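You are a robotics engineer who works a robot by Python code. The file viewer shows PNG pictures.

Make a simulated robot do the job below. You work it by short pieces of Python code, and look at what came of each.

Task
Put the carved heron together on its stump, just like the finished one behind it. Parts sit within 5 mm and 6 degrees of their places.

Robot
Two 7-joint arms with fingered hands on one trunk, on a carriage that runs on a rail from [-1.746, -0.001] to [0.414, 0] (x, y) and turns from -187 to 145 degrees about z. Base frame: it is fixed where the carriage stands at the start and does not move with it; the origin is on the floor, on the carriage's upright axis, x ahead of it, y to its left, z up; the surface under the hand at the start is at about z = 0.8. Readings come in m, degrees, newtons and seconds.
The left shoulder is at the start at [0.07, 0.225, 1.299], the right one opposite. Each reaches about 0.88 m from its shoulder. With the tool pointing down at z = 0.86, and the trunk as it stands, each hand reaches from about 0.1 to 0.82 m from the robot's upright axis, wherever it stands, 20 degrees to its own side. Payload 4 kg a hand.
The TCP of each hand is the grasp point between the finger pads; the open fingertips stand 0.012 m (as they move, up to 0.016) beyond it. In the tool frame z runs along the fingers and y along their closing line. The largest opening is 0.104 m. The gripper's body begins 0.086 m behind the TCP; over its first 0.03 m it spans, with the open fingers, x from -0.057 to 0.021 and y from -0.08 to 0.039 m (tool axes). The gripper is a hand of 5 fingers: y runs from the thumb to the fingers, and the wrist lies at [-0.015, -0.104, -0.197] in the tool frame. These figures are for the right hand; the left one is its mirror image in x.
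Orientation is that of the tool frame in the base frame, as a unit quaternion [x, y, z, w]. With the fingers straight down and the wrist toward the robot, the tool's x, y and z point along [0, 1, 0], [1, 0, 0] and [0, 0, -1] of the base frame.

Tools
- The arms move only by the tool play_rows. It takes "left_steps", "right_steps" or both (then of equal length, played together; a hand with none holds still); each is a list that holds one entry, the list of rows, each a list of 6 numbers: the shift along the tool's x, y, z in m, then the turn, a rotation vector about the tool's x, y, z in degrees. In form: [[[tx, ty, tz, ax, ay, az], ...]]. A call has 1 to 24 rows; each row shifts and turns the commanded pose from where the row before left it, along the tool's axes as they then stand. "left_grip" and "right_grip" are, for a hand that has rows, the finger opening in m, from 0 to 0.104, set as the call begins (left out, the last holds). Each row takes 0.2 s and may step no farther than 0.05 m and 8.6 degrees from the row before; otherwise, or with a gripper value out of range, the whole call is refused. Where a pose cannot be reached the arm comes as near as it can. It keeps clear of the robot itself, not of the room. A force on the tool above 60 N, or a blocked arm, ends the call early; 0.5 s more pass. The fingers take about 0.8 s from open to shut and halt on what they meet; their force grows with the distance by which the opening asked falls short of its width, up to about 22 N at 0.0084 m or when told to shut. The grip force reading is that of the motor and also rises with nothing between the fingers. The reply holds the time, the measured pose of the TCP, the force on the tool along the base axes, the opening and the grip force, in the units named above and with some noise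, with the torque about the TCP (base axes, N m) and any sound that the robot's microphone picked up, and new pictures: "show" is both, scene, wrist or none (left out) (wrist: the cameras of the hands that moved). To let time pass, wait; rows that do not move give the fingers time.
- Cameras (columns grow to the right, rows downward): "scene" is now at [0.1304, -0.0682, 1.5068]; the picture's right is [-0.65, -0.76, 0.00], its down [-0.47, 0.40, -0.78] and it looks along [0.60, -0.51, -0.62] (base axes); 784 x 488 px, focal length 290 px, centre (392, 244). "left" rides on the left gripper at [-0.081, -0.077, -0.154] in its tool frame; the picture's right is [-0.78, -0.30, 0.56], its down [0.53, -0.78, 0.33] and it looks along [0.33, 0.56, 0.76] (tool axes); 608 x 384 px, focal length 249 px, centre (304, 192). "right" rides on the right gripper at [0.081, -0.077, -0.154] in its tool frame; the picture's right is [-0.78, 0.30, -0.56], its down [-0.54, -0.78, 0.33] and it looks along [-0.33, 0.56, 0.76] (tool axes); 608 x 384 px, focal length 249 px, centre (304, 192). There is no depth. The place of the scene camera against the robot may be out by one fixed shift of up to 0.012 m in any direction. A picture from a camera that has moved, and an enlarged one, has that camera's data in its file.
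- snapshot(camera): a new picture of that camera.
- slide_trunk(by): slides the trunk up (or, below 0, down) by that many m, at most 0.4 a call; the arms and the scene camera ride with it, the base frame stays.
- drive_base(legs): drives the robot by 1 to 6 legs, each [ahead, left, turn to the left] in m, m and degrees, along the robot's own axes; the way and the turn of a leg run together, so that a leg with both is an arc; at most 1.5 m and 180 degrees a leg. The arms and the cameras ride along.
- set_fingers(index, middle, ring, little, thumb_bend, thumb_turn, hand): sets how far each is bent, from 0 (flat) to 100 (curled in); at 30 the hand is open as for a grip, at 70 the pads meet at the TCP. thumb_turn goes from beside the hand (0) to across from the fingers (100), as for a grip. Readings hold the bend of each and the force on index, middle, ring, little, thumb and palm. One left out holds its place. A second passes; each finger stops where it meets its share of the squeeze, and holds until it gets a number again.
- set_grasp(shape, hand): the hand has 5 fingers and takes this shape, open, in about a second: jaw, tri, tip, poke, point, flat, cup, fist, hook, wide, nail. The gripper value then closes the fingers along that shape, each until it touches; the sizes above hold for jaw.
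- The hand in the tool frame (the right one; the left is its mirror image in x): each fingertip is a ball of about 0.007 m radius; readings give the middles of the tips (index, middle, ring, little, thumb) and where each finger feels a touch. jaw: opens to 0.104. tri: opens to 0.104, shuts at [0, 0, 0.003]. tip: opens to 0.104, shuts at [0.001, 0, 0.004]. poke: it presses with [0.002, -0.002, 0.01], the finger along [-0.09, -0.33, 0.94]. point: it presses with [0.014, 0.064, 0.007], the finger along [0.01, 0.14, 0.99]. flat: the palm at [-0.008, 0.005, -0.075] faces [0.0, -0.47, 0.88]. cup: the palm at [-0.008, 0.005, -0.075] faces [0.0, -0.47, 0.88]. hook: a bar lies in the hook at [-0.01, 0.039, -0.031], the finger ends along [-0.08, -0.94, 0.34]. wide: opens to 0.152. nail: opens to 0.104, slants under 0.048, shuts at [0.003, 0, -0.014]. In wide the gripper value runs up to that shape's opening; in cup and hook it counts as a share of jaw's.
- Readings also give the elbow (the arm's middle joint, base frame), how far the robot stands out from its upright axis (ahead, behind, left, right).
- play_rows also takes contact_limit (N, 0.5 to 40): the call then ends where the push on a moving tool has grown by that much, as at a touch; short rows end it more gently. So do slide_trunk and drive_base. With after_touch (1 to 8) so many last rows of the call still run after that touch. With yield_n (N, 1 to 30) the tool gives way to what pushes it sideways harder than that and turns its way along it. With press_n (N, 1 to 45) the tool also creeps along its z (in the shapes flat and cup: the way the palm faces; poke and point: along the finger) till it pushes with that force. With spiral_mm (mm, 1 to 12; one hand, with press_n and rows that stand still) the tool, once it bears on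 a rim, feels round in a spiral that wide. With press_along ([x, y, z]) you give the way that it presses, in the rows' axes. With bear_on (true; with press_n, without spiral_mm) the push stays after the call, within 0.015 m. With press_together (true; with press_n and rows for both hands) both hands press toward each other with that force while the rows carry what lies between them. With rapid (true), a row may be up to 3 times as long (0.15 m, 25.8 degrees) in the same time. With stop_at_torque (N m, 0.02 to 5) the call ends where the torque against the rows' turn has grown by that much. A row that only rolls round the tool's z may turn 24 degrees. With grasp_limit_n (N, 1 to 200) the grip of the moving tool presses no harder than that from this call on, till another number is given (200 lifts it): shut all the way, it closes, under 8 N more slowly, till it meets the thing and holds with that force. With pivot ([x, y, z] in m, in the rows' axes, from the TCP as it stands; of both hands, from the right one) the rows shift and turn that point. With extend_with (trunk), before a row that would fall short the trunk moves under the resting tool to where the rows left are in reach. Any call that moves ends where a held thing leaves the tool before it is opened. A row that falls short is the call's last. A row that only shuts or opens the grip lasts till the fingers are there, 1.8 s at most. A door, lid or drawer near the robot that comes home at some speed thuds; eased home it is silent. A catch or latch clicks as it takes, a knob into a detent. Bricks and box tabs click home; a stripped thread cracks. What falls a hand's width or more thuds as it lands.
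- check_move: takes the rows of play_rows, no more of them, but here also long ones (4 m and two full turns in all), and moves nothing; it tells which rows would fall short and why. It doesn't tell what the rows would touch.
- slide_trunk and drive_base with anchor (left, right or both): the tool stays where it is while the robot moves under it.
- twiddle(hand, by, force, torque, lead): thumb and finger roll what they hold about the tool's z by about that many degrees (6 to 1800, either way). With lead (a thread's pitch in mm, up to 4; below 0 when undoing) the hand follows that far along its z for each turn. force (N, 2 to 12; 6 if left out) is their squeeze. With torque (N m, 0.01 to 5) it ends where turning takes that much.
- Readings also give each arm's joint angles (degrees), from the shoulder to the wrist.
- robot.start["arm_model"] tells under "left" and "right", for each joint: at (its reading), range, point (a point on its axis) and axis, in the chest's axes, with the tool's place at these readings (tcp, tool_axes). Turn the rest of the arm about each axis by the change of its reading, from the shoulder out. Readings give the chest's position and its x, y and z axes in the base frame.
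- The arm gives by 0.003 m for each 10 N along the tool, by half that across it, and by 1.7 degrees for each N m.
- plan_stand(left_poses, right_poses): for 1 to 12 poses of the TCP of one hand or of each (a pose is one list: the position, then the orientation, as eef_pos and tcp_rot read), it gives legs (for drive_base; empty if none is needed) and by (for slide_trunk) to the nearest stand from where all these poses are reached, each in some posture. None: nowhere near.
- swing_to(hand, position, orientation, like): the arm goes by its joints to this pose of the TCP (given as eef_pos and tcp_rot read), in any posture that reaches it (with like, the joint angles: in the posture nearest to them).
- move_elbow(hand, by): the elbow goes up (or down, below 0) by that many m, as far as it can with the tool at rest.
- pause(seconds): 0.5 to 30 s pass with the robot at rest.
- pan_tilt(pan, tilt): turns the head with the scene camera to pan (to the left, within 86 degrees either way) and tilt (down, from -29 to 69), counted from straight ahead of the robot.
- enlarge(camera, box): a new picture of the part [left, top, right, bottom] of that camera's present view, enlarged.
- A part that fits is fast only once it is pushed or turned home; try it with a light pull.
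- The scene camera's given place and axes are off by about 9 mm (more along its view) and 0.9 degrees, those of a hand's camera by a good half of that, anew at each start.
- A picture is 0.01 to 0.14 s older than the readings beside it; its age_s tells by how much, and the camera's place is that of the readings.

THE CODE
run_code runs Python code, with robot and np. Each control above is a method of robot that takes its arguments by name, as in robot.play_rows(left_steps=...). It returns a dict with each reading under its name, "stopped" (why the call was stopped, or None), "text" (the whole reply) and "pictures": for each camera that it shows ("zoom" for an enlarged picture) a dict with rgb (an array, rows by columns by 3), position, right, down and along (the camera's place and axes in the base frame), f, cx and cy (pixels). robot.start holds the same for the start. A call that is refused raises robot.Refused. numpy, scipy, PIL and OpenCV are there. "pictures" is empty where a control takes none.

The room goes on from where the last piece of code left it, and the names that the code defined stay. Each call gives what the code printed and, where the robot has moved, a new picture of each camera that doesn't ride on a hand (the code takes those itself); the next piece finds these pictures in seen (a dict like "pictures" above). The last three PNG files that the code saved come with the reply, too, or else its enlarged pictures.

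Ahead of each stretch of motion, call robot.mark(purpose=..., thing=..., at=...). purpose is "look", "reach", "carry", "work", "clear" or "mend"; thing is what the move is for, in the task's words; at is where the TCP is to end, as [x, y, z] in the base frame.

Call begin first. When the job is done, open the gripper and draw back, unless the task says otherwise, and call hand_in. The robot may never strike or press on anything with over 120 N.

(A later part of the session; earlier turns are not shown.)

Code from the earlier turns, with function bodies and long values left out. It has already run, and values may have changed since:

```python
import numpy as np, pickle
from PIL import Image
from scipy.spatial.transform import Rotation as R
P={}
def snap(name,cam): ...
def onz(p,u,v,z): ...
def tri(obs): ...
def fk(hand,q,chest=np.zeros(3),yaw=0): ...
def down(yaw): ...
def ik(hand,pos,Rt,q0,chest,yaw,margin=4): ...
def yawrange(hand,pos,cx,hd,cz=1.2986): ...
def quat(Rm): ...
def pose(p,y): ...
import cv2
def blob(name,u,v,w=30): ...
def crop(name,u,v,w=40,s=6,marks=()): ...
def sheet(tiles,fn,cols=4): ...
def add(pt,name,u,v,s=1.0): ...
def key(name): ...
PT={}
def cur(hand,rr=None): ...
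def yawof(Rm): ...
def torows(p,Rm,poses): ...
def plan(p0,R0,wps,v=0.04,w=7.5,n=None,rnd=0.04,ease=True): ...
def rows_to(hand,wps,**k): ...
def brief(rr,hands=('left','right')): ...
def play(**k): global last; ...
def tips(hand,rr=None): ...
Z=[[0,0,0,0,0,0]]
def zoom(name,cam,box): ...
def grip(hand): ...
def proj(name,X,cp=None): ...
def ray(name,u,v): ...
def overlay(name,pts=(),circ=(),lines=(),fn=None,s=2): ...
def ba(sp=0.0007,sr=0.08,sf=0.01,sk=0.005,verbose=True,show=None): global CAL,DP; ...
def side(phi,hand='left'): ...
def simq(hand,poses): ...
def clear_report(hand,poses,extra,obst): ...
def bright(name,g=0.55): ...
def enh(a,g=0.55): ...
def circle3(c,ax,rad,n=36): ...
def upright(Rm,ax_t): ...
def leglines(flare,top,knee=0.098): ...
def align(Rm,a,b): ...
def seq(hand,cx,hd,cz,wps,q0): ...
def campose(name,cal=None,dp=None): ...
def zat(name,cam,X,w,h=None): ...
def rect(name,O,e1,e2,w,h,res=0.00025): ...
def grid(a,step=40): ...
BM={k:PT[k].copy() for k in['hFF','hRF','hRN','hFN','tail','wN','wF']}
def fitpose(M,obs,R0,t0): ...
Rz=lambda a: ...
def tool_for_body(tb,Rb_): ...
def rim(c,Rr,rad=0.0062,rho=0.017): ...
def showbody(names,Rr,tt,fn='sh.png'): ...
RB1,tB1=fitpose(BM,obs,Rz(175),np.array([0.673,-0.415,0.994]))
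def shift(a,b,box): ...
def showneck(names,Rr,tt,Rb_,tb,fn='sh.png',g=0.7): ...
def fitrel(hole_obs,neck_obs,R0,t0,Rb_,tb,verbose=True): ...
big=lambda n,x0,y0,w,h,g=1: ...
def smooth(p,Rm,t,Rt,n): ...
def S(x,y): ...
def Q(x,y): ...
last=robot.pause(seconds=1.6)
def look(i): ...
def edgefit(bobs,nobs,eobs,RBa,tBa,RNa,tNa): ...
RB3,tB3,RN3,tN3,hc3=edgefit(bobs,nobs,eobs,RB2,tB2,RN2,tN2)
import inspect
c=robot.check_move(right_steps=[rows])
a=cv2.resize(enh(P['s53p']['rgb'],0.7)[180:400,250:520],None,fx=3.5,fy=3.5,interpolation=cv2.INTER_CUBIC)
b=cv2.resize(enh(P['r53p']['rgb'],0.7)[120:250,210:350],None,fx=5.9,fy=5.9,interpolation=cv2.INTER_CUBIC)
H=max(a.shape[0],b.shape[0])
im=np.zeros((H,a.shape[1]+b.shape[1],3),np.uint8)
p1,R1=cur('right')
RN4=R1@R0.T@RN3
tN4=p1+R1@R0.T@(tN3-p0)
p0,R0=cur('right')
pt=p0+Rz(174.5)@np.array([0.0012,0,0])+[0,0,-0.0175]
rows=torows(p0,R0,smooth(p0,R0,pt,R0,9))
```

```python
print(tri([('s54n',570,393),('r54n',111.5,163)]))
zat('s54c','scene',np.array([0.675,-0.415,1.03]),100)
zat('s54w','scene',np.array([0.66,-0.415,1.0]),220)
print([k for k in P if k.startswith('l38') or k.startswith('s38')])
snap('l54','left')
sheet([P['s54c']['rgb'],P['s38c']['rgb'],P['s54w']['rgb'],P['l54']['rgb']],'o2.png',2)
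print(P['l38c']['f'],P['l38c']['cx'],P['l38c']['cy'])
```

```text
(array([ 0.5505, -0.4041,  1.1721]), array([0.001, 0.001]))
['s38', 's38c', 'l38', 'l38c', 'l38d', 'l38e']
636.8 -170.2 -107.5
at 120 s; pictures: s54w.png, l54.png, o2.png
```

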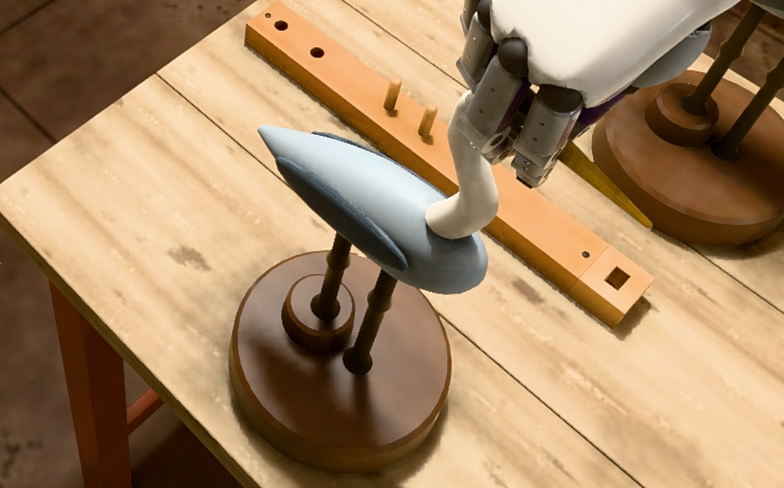

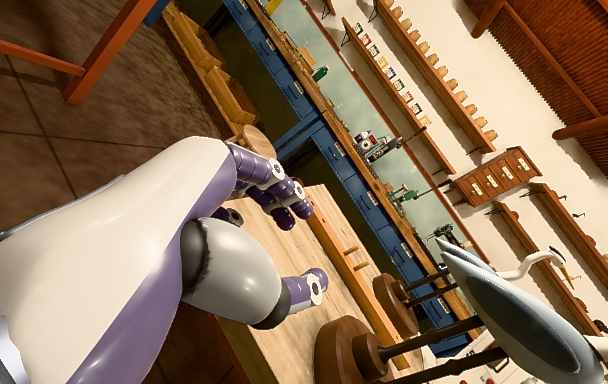

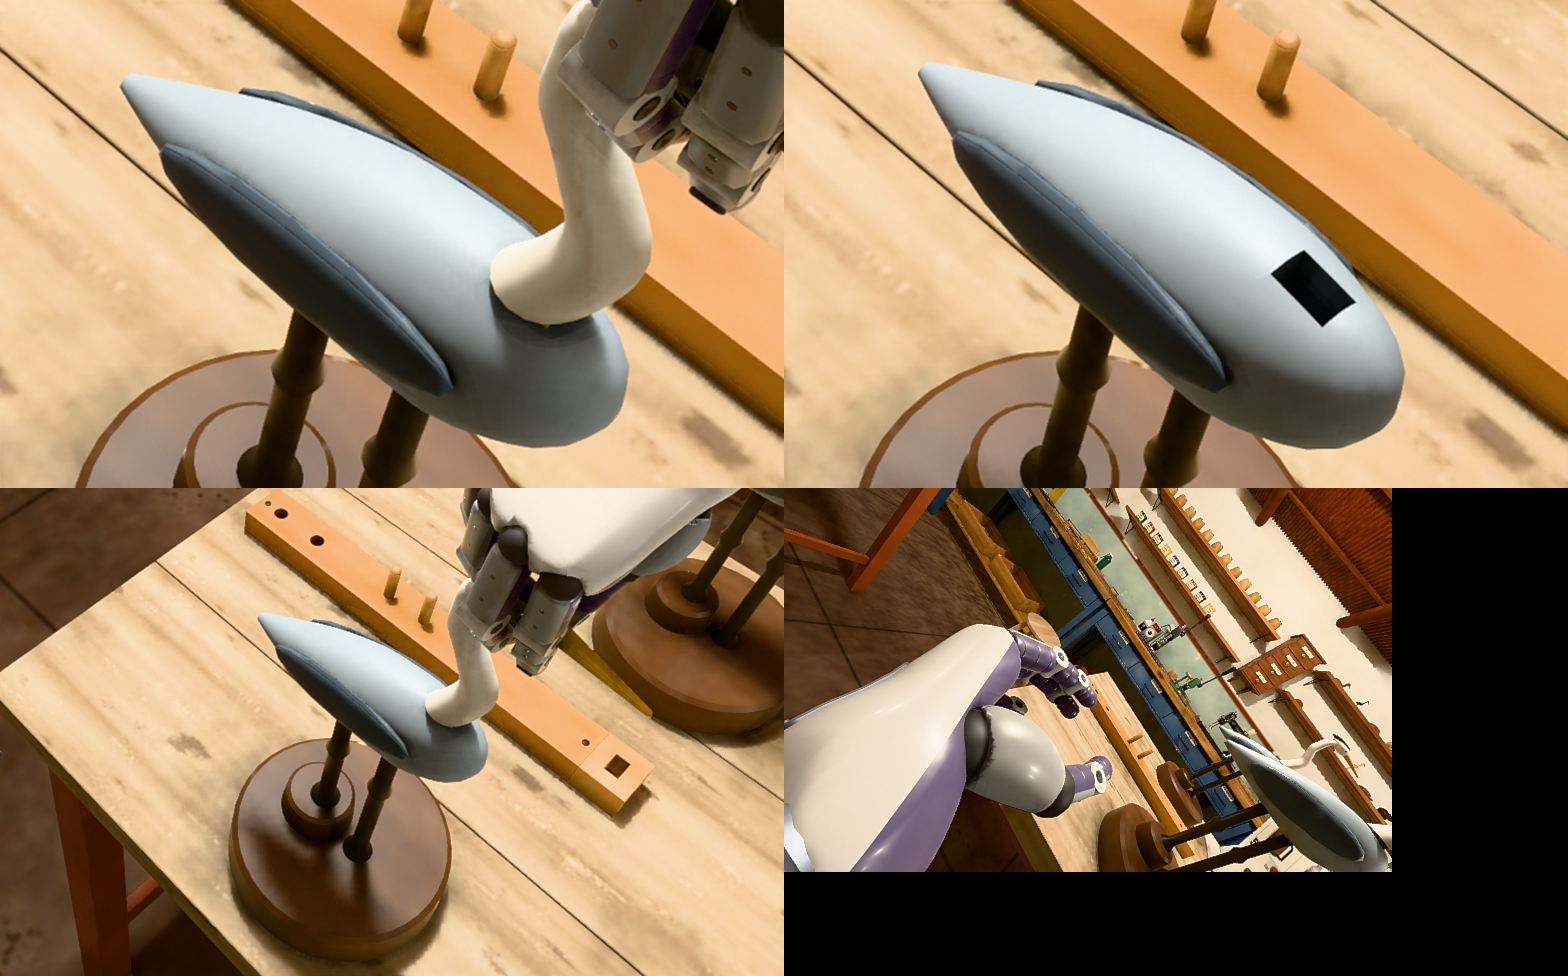

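```python
def same(new,old,cam,base):
    p=P[old];b=P[base];k=p['f']/b['f'];h,w=p['rgb'].shape[:2]
    x0=b['cx']-p['cx']/k;y0=b['cy']-p['cy']/k
    return zoom(new,cam,[x0,y0,x0+w/k,y0+h/k])
same('l54c','l38c','left','l38')
zoom('l54m','left',[470,250,534,290])
print(P['l38c']['position'],P['l54c']['position'],P['s38c']['position'],P['s54c']['position'])
sheet([enh(P['l54c']['rgb'],0.7),enh(P['l38c']['rgb'],0.7),enh(P['l54m']['rgb'],0.8),enh(P['l54p']['rgb'],0.8)],'o2.png',2)
for k in['tail','wN','wF']:
    print(k,[(n,proj(n,RB1@BM[k]+tB1).round(1)) for n in['s54c','l54c','r54n','r54p']])
```

```text
[ 0.8822 -0.0813  1.0121] [ 0.8822 -0.0813  1.012 ] [ 0.5109 -0.0972  1.5574] [ 0.5111 -0.0972  1.5582]
tail [('s54c', array([142. ,  67.4])), ('l54c', array([179.9,  42.8])), ('r54n', array([297.1, 382.5])), ('r54p', array([634.9, 396.9]))]
wN [('s54c', array([577.3, 286.1])), ('l54c', array([463.4, 281.3])), ('r54n', array([129.8, 358.2])), ('r54p', array([190.5, 332.2]))]
wF [('s54c', array([443. , 385.1])), ('l54c', array([530.7, 354.4])), ('r54n', array([158. , 262.1])), ('r54p', array([265.3,  77. ]))]
at 120 s; pictures: l54c.png, l54m.png, o2.png
```

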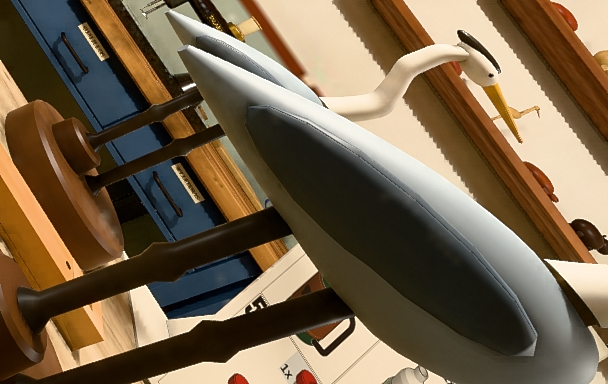

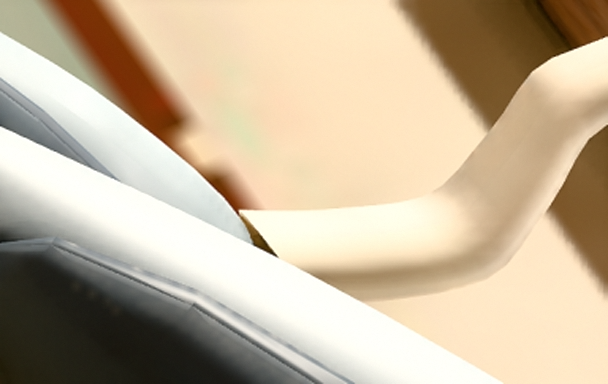

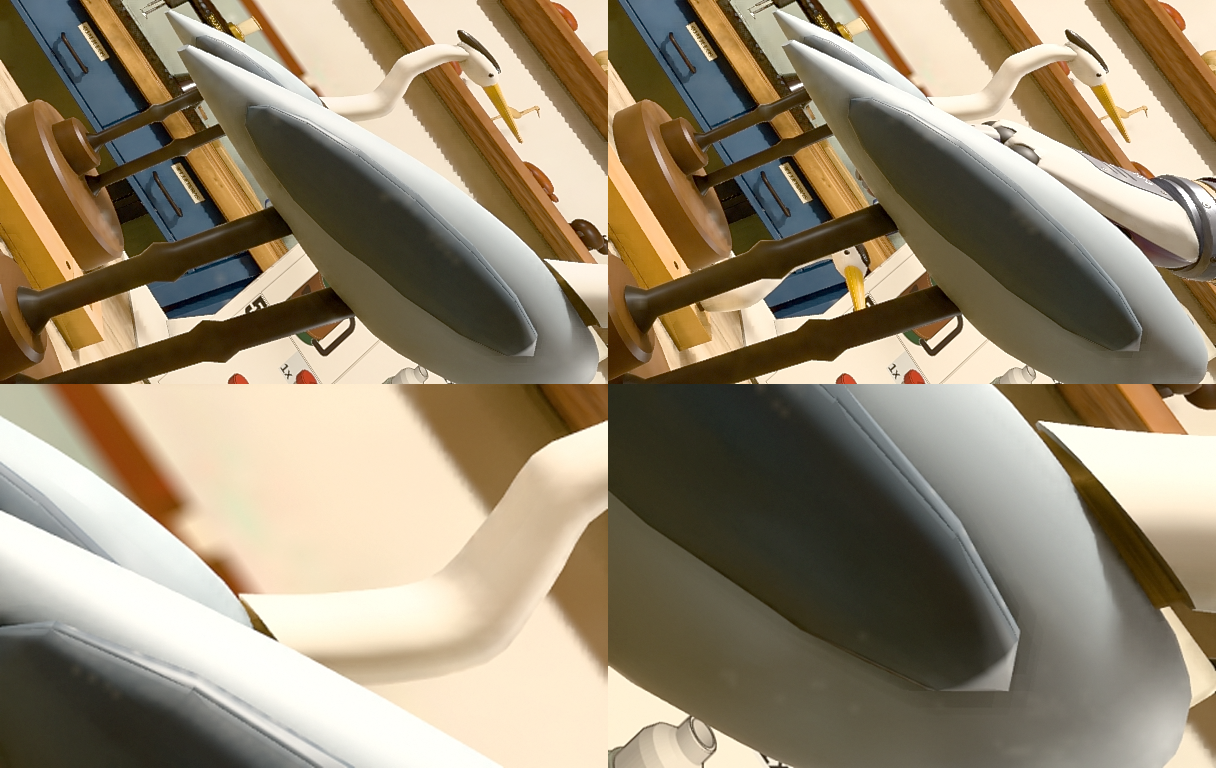

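```python
p0,R0=cur('right')
pt=p0+np.array([0.002,0.0008,-0.0025]);Rt=Rz(-0.8)@R0
rows=torows(p0,R0,smooth(p0,R0,pt,Rt,4))
robot.mark(purpose='carry',thing='heron neck and head',at=pt.round(4).tolist())
play(right=rows,contact_limit=4)
brief(last,['right']);look(55)
same('l55c','l38c','left','l38');same('s55c','s38c','scene','s38')
sheet([enh(P['s55c']['rgb'],0.8),enh(P['s38c']['rgb'],0.8),enh(P['l55c']['rgb'],0.7),enh(P['l38c']['rgb'],0.7)],'o2.png',2)
```

```text
t 121.1 stopped None
right [ 0.6097 -0.4058  1.1608] yaw 74.9 z-axis [ 0.0891  0.0184 -0.9959] F [-0.5, -0.4, -0.1] T [-0.05, 0.02, 0.02] gap 0.0 6.6 
   ff [0.3, 0.1, 0.0, 0.0, 0.3, 0.1] q [57.1, 51.3, -50.5, 110.6, 109.4, -87.5, -64.4] elbow [0.2745, -0.5316, 1.2601]
at 121 s; pictures: scene, l55c.png, s55c.png, o2.png
```

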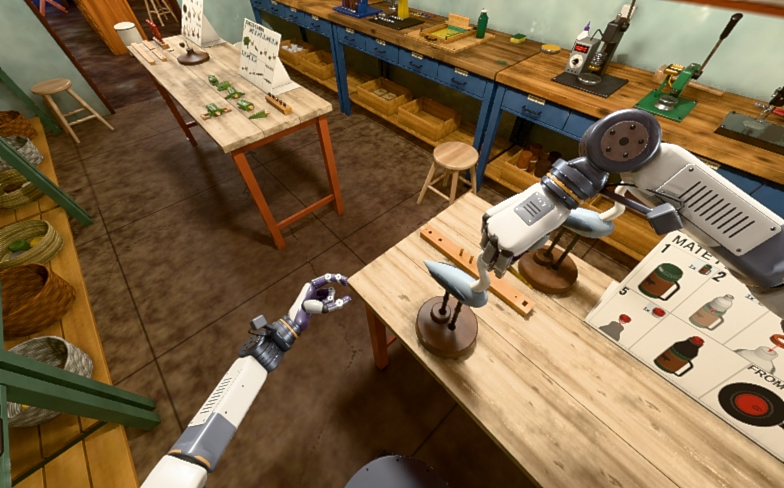

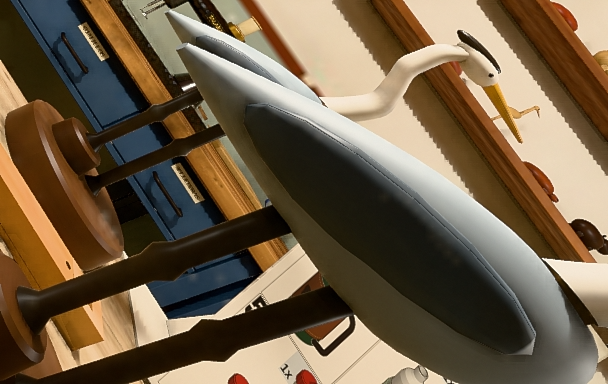

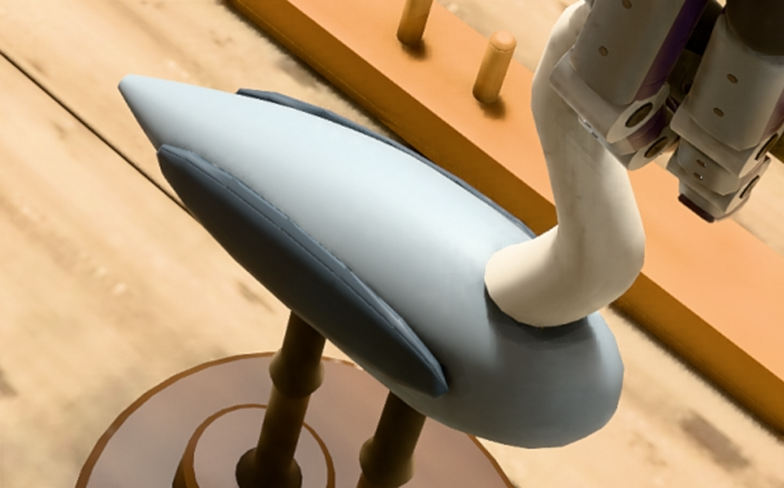

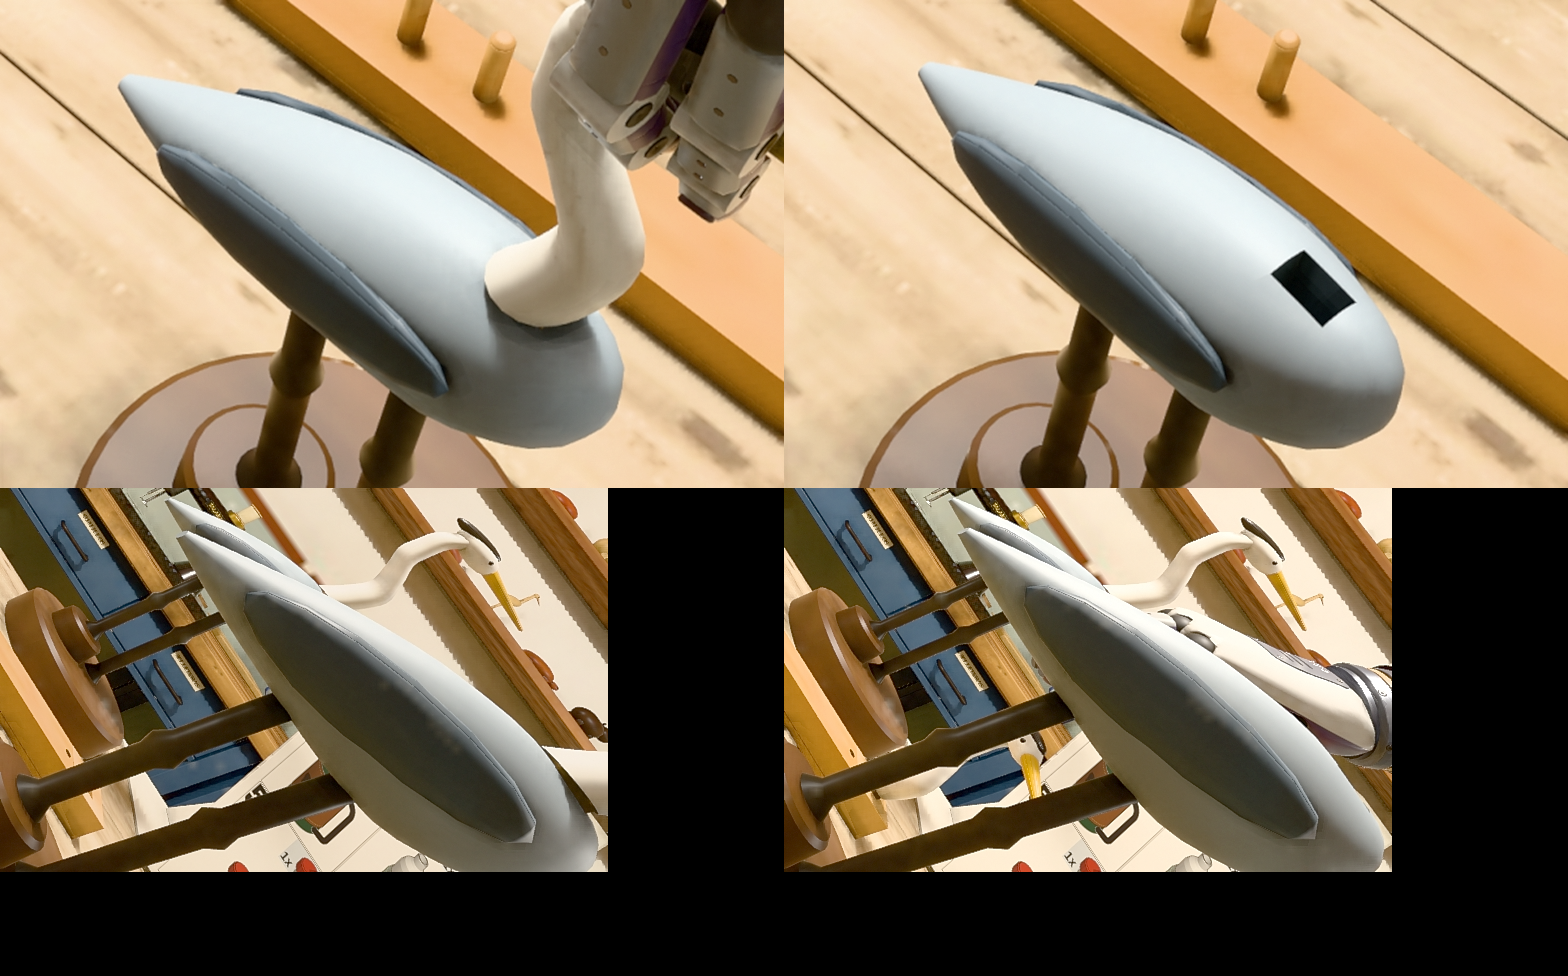

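```python
p0,R0=cur('right')
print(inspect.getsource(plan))
pe=np.array([0.53,-0.36,1.27])
poses=plan(p0,R0,[(p0+[0,0,0.06],R0),(pe,R0)],v=0.1)
rows=[Z]*3+torows(p0,R0,poses)
print(len(rows));print(np.round([q for q,_ in poses],3))
c=robot.check_move(right_steps=[rows]);print(c['text'][:400])
```

```text
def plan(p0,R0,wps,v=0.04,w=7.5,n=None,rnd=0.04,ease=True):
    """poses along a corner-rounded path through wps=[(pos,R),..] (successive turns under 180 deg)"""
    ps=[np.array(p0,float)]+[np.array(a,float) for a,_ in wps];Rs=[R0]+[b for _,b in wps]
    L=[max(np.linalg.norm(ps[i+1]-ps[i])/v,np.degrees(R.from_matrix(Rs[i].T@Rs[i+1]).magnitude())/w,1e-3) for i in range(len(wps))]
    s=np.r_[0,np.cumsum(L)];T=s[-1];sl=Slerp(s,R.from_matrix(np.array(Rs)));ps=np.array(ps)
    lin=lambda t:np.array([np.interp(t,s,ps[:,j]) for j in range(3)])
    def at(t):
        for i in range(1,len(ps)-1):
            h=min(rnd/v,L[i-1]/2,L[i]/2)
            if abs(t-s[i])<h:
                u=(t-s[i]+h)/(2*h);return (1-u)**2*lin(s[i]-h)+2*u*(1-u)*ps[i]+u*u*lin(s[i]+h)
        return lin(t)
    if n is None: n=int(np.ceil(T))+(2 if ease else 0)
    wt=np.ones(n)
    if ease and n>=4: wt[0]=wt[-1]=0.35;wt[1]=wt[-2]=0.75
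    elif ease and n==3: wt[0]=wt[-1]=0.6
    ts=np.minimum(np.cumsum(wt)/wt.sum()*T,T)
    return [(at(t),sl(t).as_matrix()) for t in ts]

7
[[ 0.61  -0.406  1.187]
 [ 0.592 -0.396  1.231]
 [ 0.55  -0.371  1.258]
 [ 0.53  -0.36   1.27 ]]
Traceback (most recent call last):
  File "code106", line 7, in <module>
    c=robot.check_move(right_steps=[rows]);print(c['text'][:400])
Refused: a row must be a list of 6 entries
at 121 s; pictures: none, as the robot has not moved
```

```python
print(Z)
poses=plan(p0,R0,[(p0+[0,0,0.075],R0),(pe,R0)],v=0.022,rnd=0.028)
rows=[[0,0,0,0,0,0]]*3+torows(p0,R0,poses)
print(len(rows));print(np.round([q for q,_ in poses],3))
c=robot.check_move(right_steps=[rows]);print(c['text'][:400])
if 'every row is in reach' in c['text']:
    robot.mark(purpose='clear',thing='heron neck and head',at=pe.tolist())
    play(right=rows,right_grip=0.06)
    brief(last,['right'])
    snap('s56','scene');snap('r56','right');snap('l56','left')
    same('l56c','l38c','left','l38');same('s56c','s38c','scene','s38')
    zat('s56w','scene',np.array([0.64,-0.415,1.04]),220)
    sheet([enh(P['s56c']['rgb'],0.8),P['s56w']['rgb'],enh(P['l56c']['rgb'],0.7),P['r56']['rgb']],'o2.png',2)
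```

```text
[[0, 0, 0, 0, 0, 0]]
13
[[ 0.61  -0.406  1.168]
 [ 0.61  -0.406  1.184]
 [ 0.61  -0.406  1.205]
 [ 0.607 -0.404  1.224]
 [ 0.598 -0.399  1.238]
 [ 0.583 -0.391  1.247]
 [ 0.566 -0.381  1.255]
 [ 0.549 -0.371  1.262]
 [ 0.536 -0.363  1.267]
 [ 0.53  -0.36   1.27 ]]
every row is in reach
right fingertips at the last pose, as now bent (base frame): [[0.523, -0.356, 1.264], [0.54, -0.361, 1.266], [0.548, -0.373, 1.335], [0.559, -0.376, 1.342], [0.529, -0.366, 1.267]]
t 125.0 stopped None
right [ 0.5298 -0.3598  1.268 ] yaw 74.8 z-axis [ 0.0911  0.018  -0.9957] F [-0.1, -0.5, -1.2] T [-0.02, 0.01, 0.0] gap 0.0613 0.0 
   ff [0.0, 0.0, 0.0, 0.1, 0.0, 0.1] q [64.5, 61.3, -40.9, 126.3, 125.5, -90.5, -50.2] elbow [0.2278, -0.5371, 1.3088]
at 125 s; pictures: scene, s56c.png, s56w.png, o2.png
```

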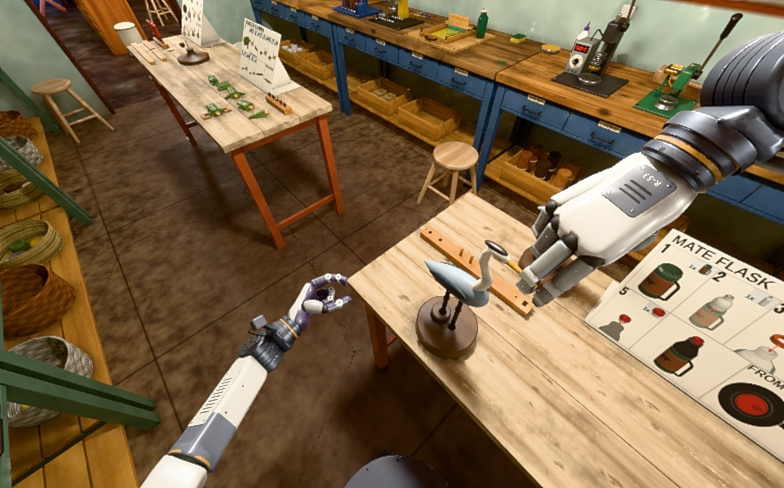

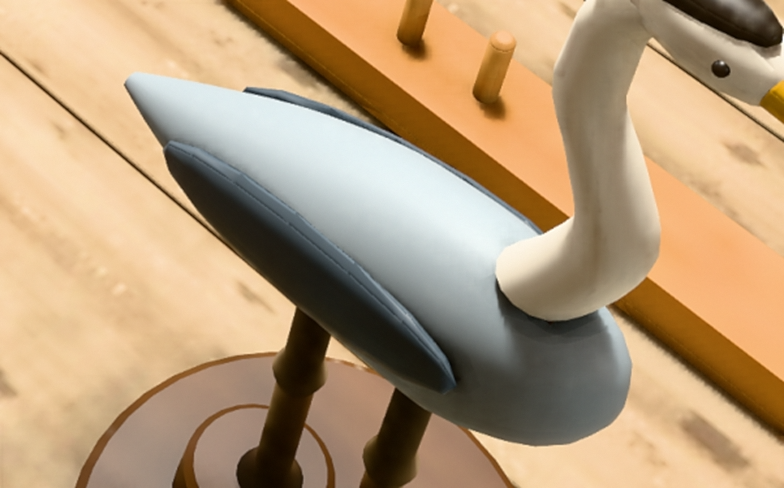

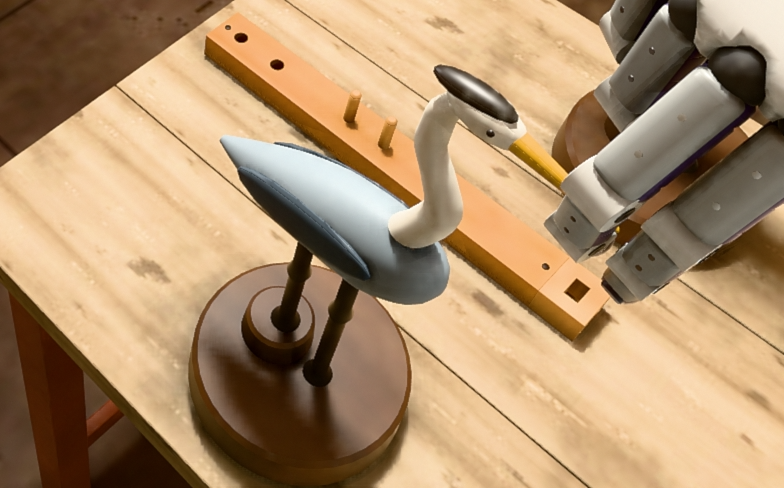

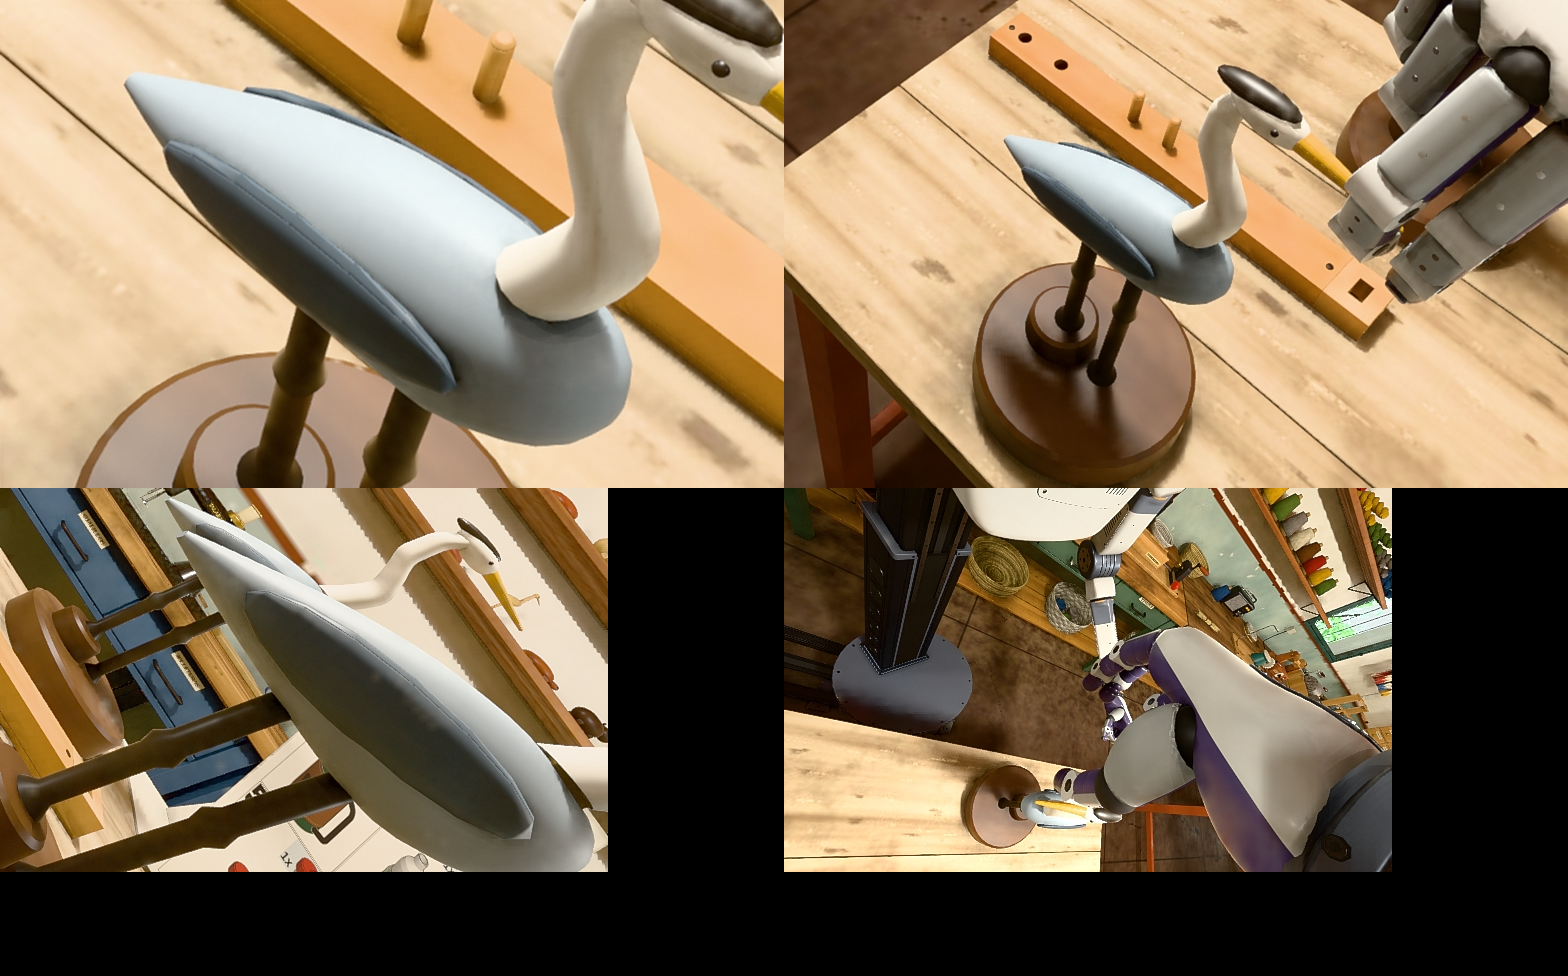

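```python
zoom('r56c','right',[225,280,345,356])
zoom('r56d','right',[175,265,345,372])
zat('s56h','scene',np.array([0.605,-0.41,1.15]),80)
zoom('l56p','left',[548,330,608,384])
a=cv2.resize(enh(P['r56c']['rgb'],0.9),None,fx=2,fy=2,interpolation=cv2.INTER_CUBIC)
Image.fromarray(a).save('o1.png')
sheet([P['s56h']['rgb'],enh(P['r56d']['rgb'],0.7),enh(P['l56p']['rgb'],0.7),enh(P['l56c']['rgb'],0.7)],'o2.png',2)
print(PT.keys())
```

```text
dict_keys(['knob', 'low', 'ltop', 'stop', 'tail', 'beak', 'dotn', 'dotl', 'rackA', 'rackB', 'rackC', 'tabfar', 'tabnear', 'postbl', 'posttl', 'ftail', 'fbeak', 'hFF', 'hRF', 'hRN', 'hFN', 'ffootS', 'ffootL', 'rackD', 'rhole', 'kneeT', 'topT', 'rhole2', 'tS', 'tL', 'eyeE', 'eyeW', 'crest', 'wN', 'wF'])
at 125 s; pictures: l56p.png, o1.png, o2.png
```

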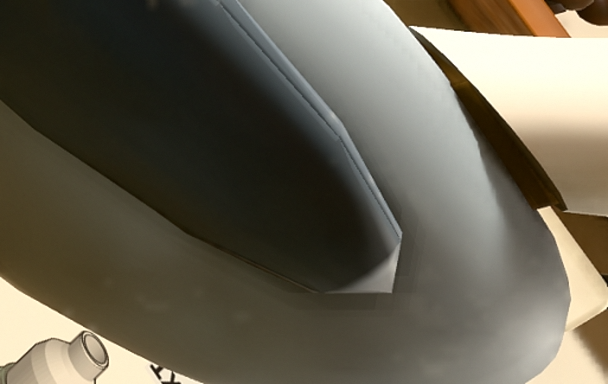

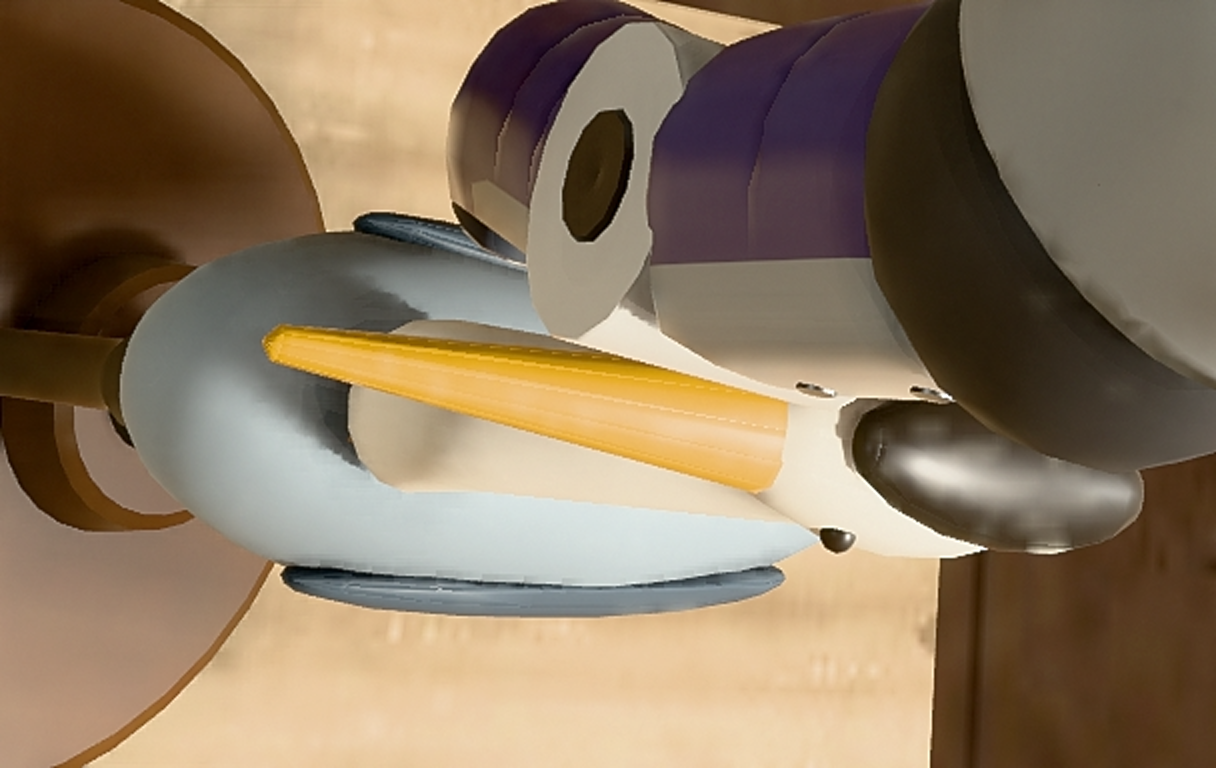

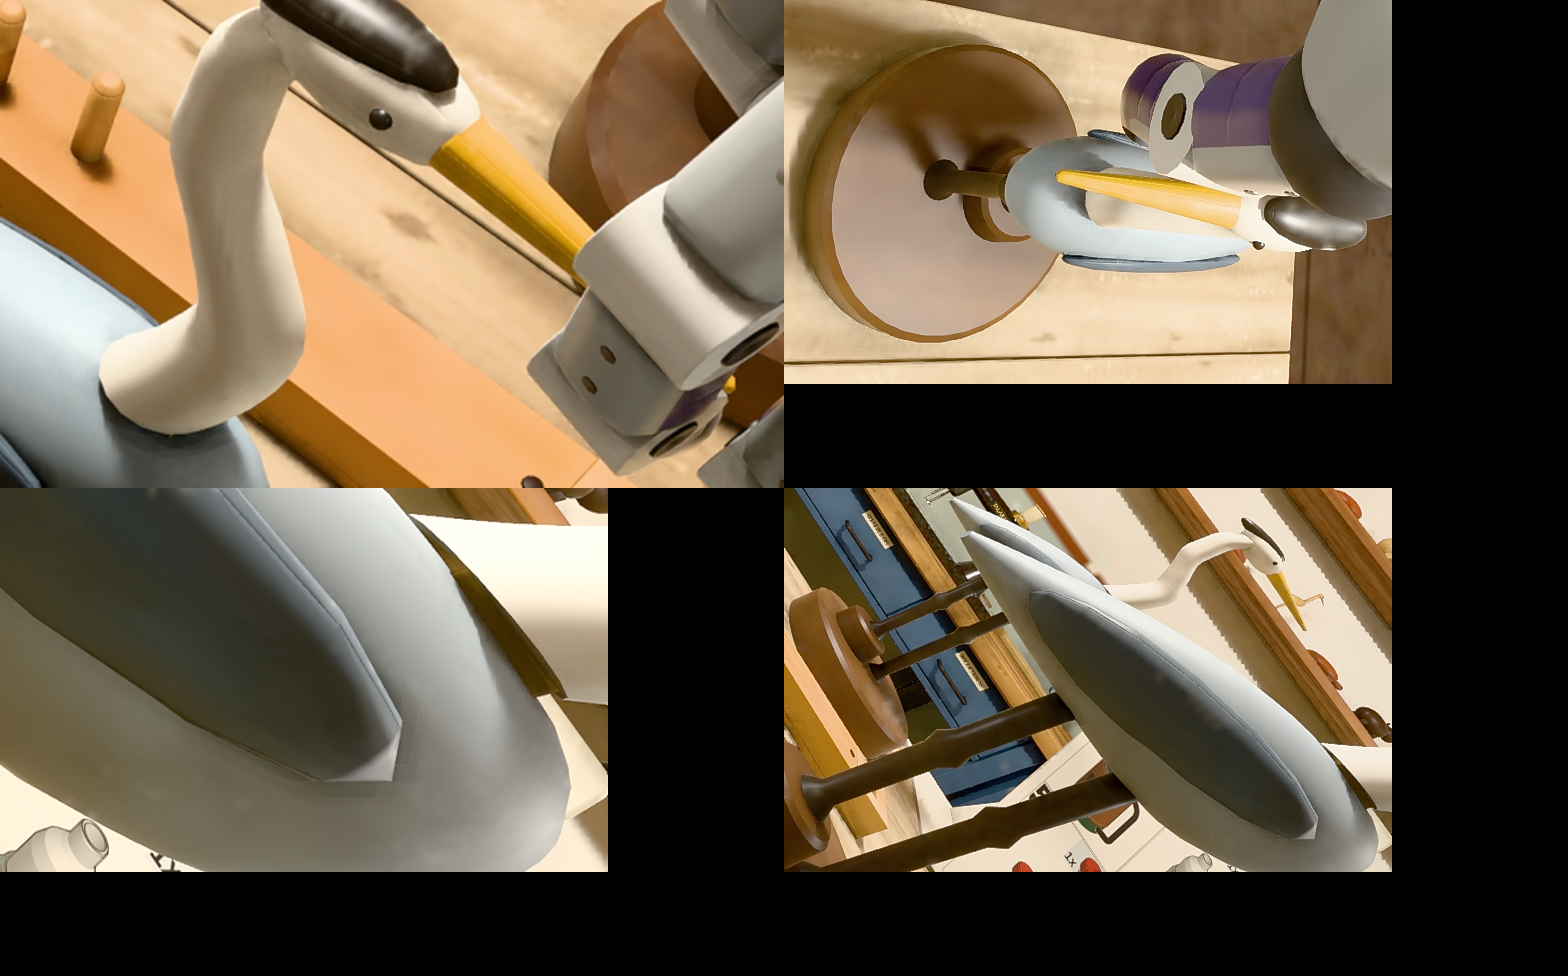

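```python
print({k:np.round(PT[k],4) for k in['knob','low','ftail','fbeak','ffootS','ffootL','tS','tL']})
for n in['s56c','l56c','r56c']:
    print(n,{k:proj(n,RB1@BM[k]+tB1).round(1).tolist() for k in['tail','wN','wF']})
print('r56d feet',proj('r56d',PT['low']),proj('r56d',PT['knob']))
bobs=[('tail','s56c',130,79,1.5),('tail','l56c',181,46,1),('wF','s56c',452,388,1.5),('wF','l56c',530,350,1),('wF','r56c',177.5,111.5,3),('wN','r56c',141.5,287,3),('tail','r56c',407,269,3)]
RB5,tB5=fitpose(BM,bobs,RB1,tB1)
print('body',R.from_matrix(RB5).as_euler('ZYX',degrees=True),tB5)
nobs=[('beak','r56c',133,172,3),('beak','s56h',735,384,2),('eyeE','s56h',381,119,1.5),('eyeW','r56c',419,270,3)]
print('beak',tri([('r56c',133,172),('s56h',735,384)]))
# nominal
mid_=(PT['knob']+PT['low'])/2;hd=PT['low']-PT['knob'];yn=np.degrees(np.arctan2(hd[1],hd[0]));print(mid_,yn)
fh=PT['ffootL']-PT['ffootS'];yf=np.degrees(np.arctan2(fh[1],fh[0]));fm=(PT['ffootL']+PT['ffootS'])/2;print(fm,yf)
print('model beak, tail in its frame',Rz(yf).T@(PT['fbeak']-fm*[1,1,0]),Rz(yf).T@(PT['ftail']-fm*[1,1,0]))
bk=tri([('r56c',133,172),('s56h',735,384)])[0]
print('mine',Rz(yn).T@(bk-mid_*[1,1,0]),Rz(yn).T@(RB5@BM['tail']+tB5-mid_*[1,1,0]),'body origin',Rz(yn).T@(tB5-mid_*[1,1,0]))
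```

```text
{'knob': array([ 0.6919, -0.4174,  0.8647]), 'low': array([ 0.654 , -0.414 ,  0.8398]), 'ftail': array([ 0.6897, -0.7784,  1.0001]), 'fbeak': array([ 0.466 , -0.779 ,  1.1745]), 'ffootS': array([ 0.6074, -0.7795,  0.8677]), 'ffootL': array([ 0.5684, -0.7788,  0.844 ]), 'tS': array([ 0.6922, -0.4167,  1.0145]), 'tL': array([ 0.6543, -0.4132,  1.0147])}
s56c {'tail': [141.2, 70.1], 'wN': [576.5, 288.9], 'wF': [442.2, 387.9]}
l56c {'tail': [180.2, 43.3], 'wN': [463.9, 281.8], 'wF': [531.3, 355.1]}
r56c {'tail': [428.5, 252.7], 'wN': [141.4, 269.2], 'wF': [183.3, 91.5]}
r56d feet [152.6374 176.1809] [228.8572 189.7453]
{'tail/s56c': [1.7, -0.8], 'tail/l56c': [-1.1, 0.2], 'wF/s56c': [2.3, -5.2], 'wF/l56c': [-0.6, 1.5], 'wF/r56c': [1.5, -9.6], 'wN/r56c': [0.6, -4.6], 'tail/r56c': [21.3, -28.1]}
sd [0.2974 0.9484 0.4769 1.4784 0.4022 0.4892]
body [176.2882  -0.401    0.2432] [ 0.6736 -0.4163  0.9947]
beak (array([ 0.551, -0.411,  1.172]), array([0.0011, 0.0011]))
[ 0.673  -0.4157  0.8522] 174.92970113297616
[ 0.5879 -0.7792  0.8559] 178.856668433044
model beak, tail in its frame [0.1218 0.0022 1.1745] [-0.1018 -0.0028  1.0001]
mine [0.1219 0.0061 1.172 ] [-0.102  -0.0022  0.9985] body origin [-0.0007  0.0006  0.9947]
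at 125 s; pictures: none, as the robot has not moved
```

```python
zoom('r56e','right',[175,270,295,366])
same('s56w2','s56w','scene','s56')
Image.fromarray(cv2.resize(enh(P['r56e']['rgb'],0.8),None,fx=2,fy=2,interpolation=cv2.INTER_CUBIC)).save('o1.png')
Image.fromarray(cv2.resize(enh(P['s56w2']['rgb'],0.7)[230:488,160:460],None,fx=4,fy=4,interpolation=cv2.INTER_CUBIC)).save('o2.png')
print(P['r56e']['rgb'].shape)
for z in (1.181,1.183,1.185):
    e=onz('s56h',381,119,z);print(z,np.round(Rz(yn).T@(e-mid_*[1,1,0])*1000,1))
for z in (1.170,1.172,1.174):
    e=onz('s56h',735,384,z);print(z,np.round(Rz(yn).T@(e-mid_*[1,1,0])*1000,1))
```

```text
(384, 608, 3)
1.181 [  59.5   -5.2 1181. ]
1.183 [  60.1   -6.8 1183. ]
1.185 [  60.7   -8.4 1185. ]
1.17 [ 122.6    7.  1170. ]
1.172 [ 122.9    5.4 1172. ]
1.174 [ 123.2    3.7 1174. ]
at 125 s; pictures: s56w2.png, o1.png, o2.png
```

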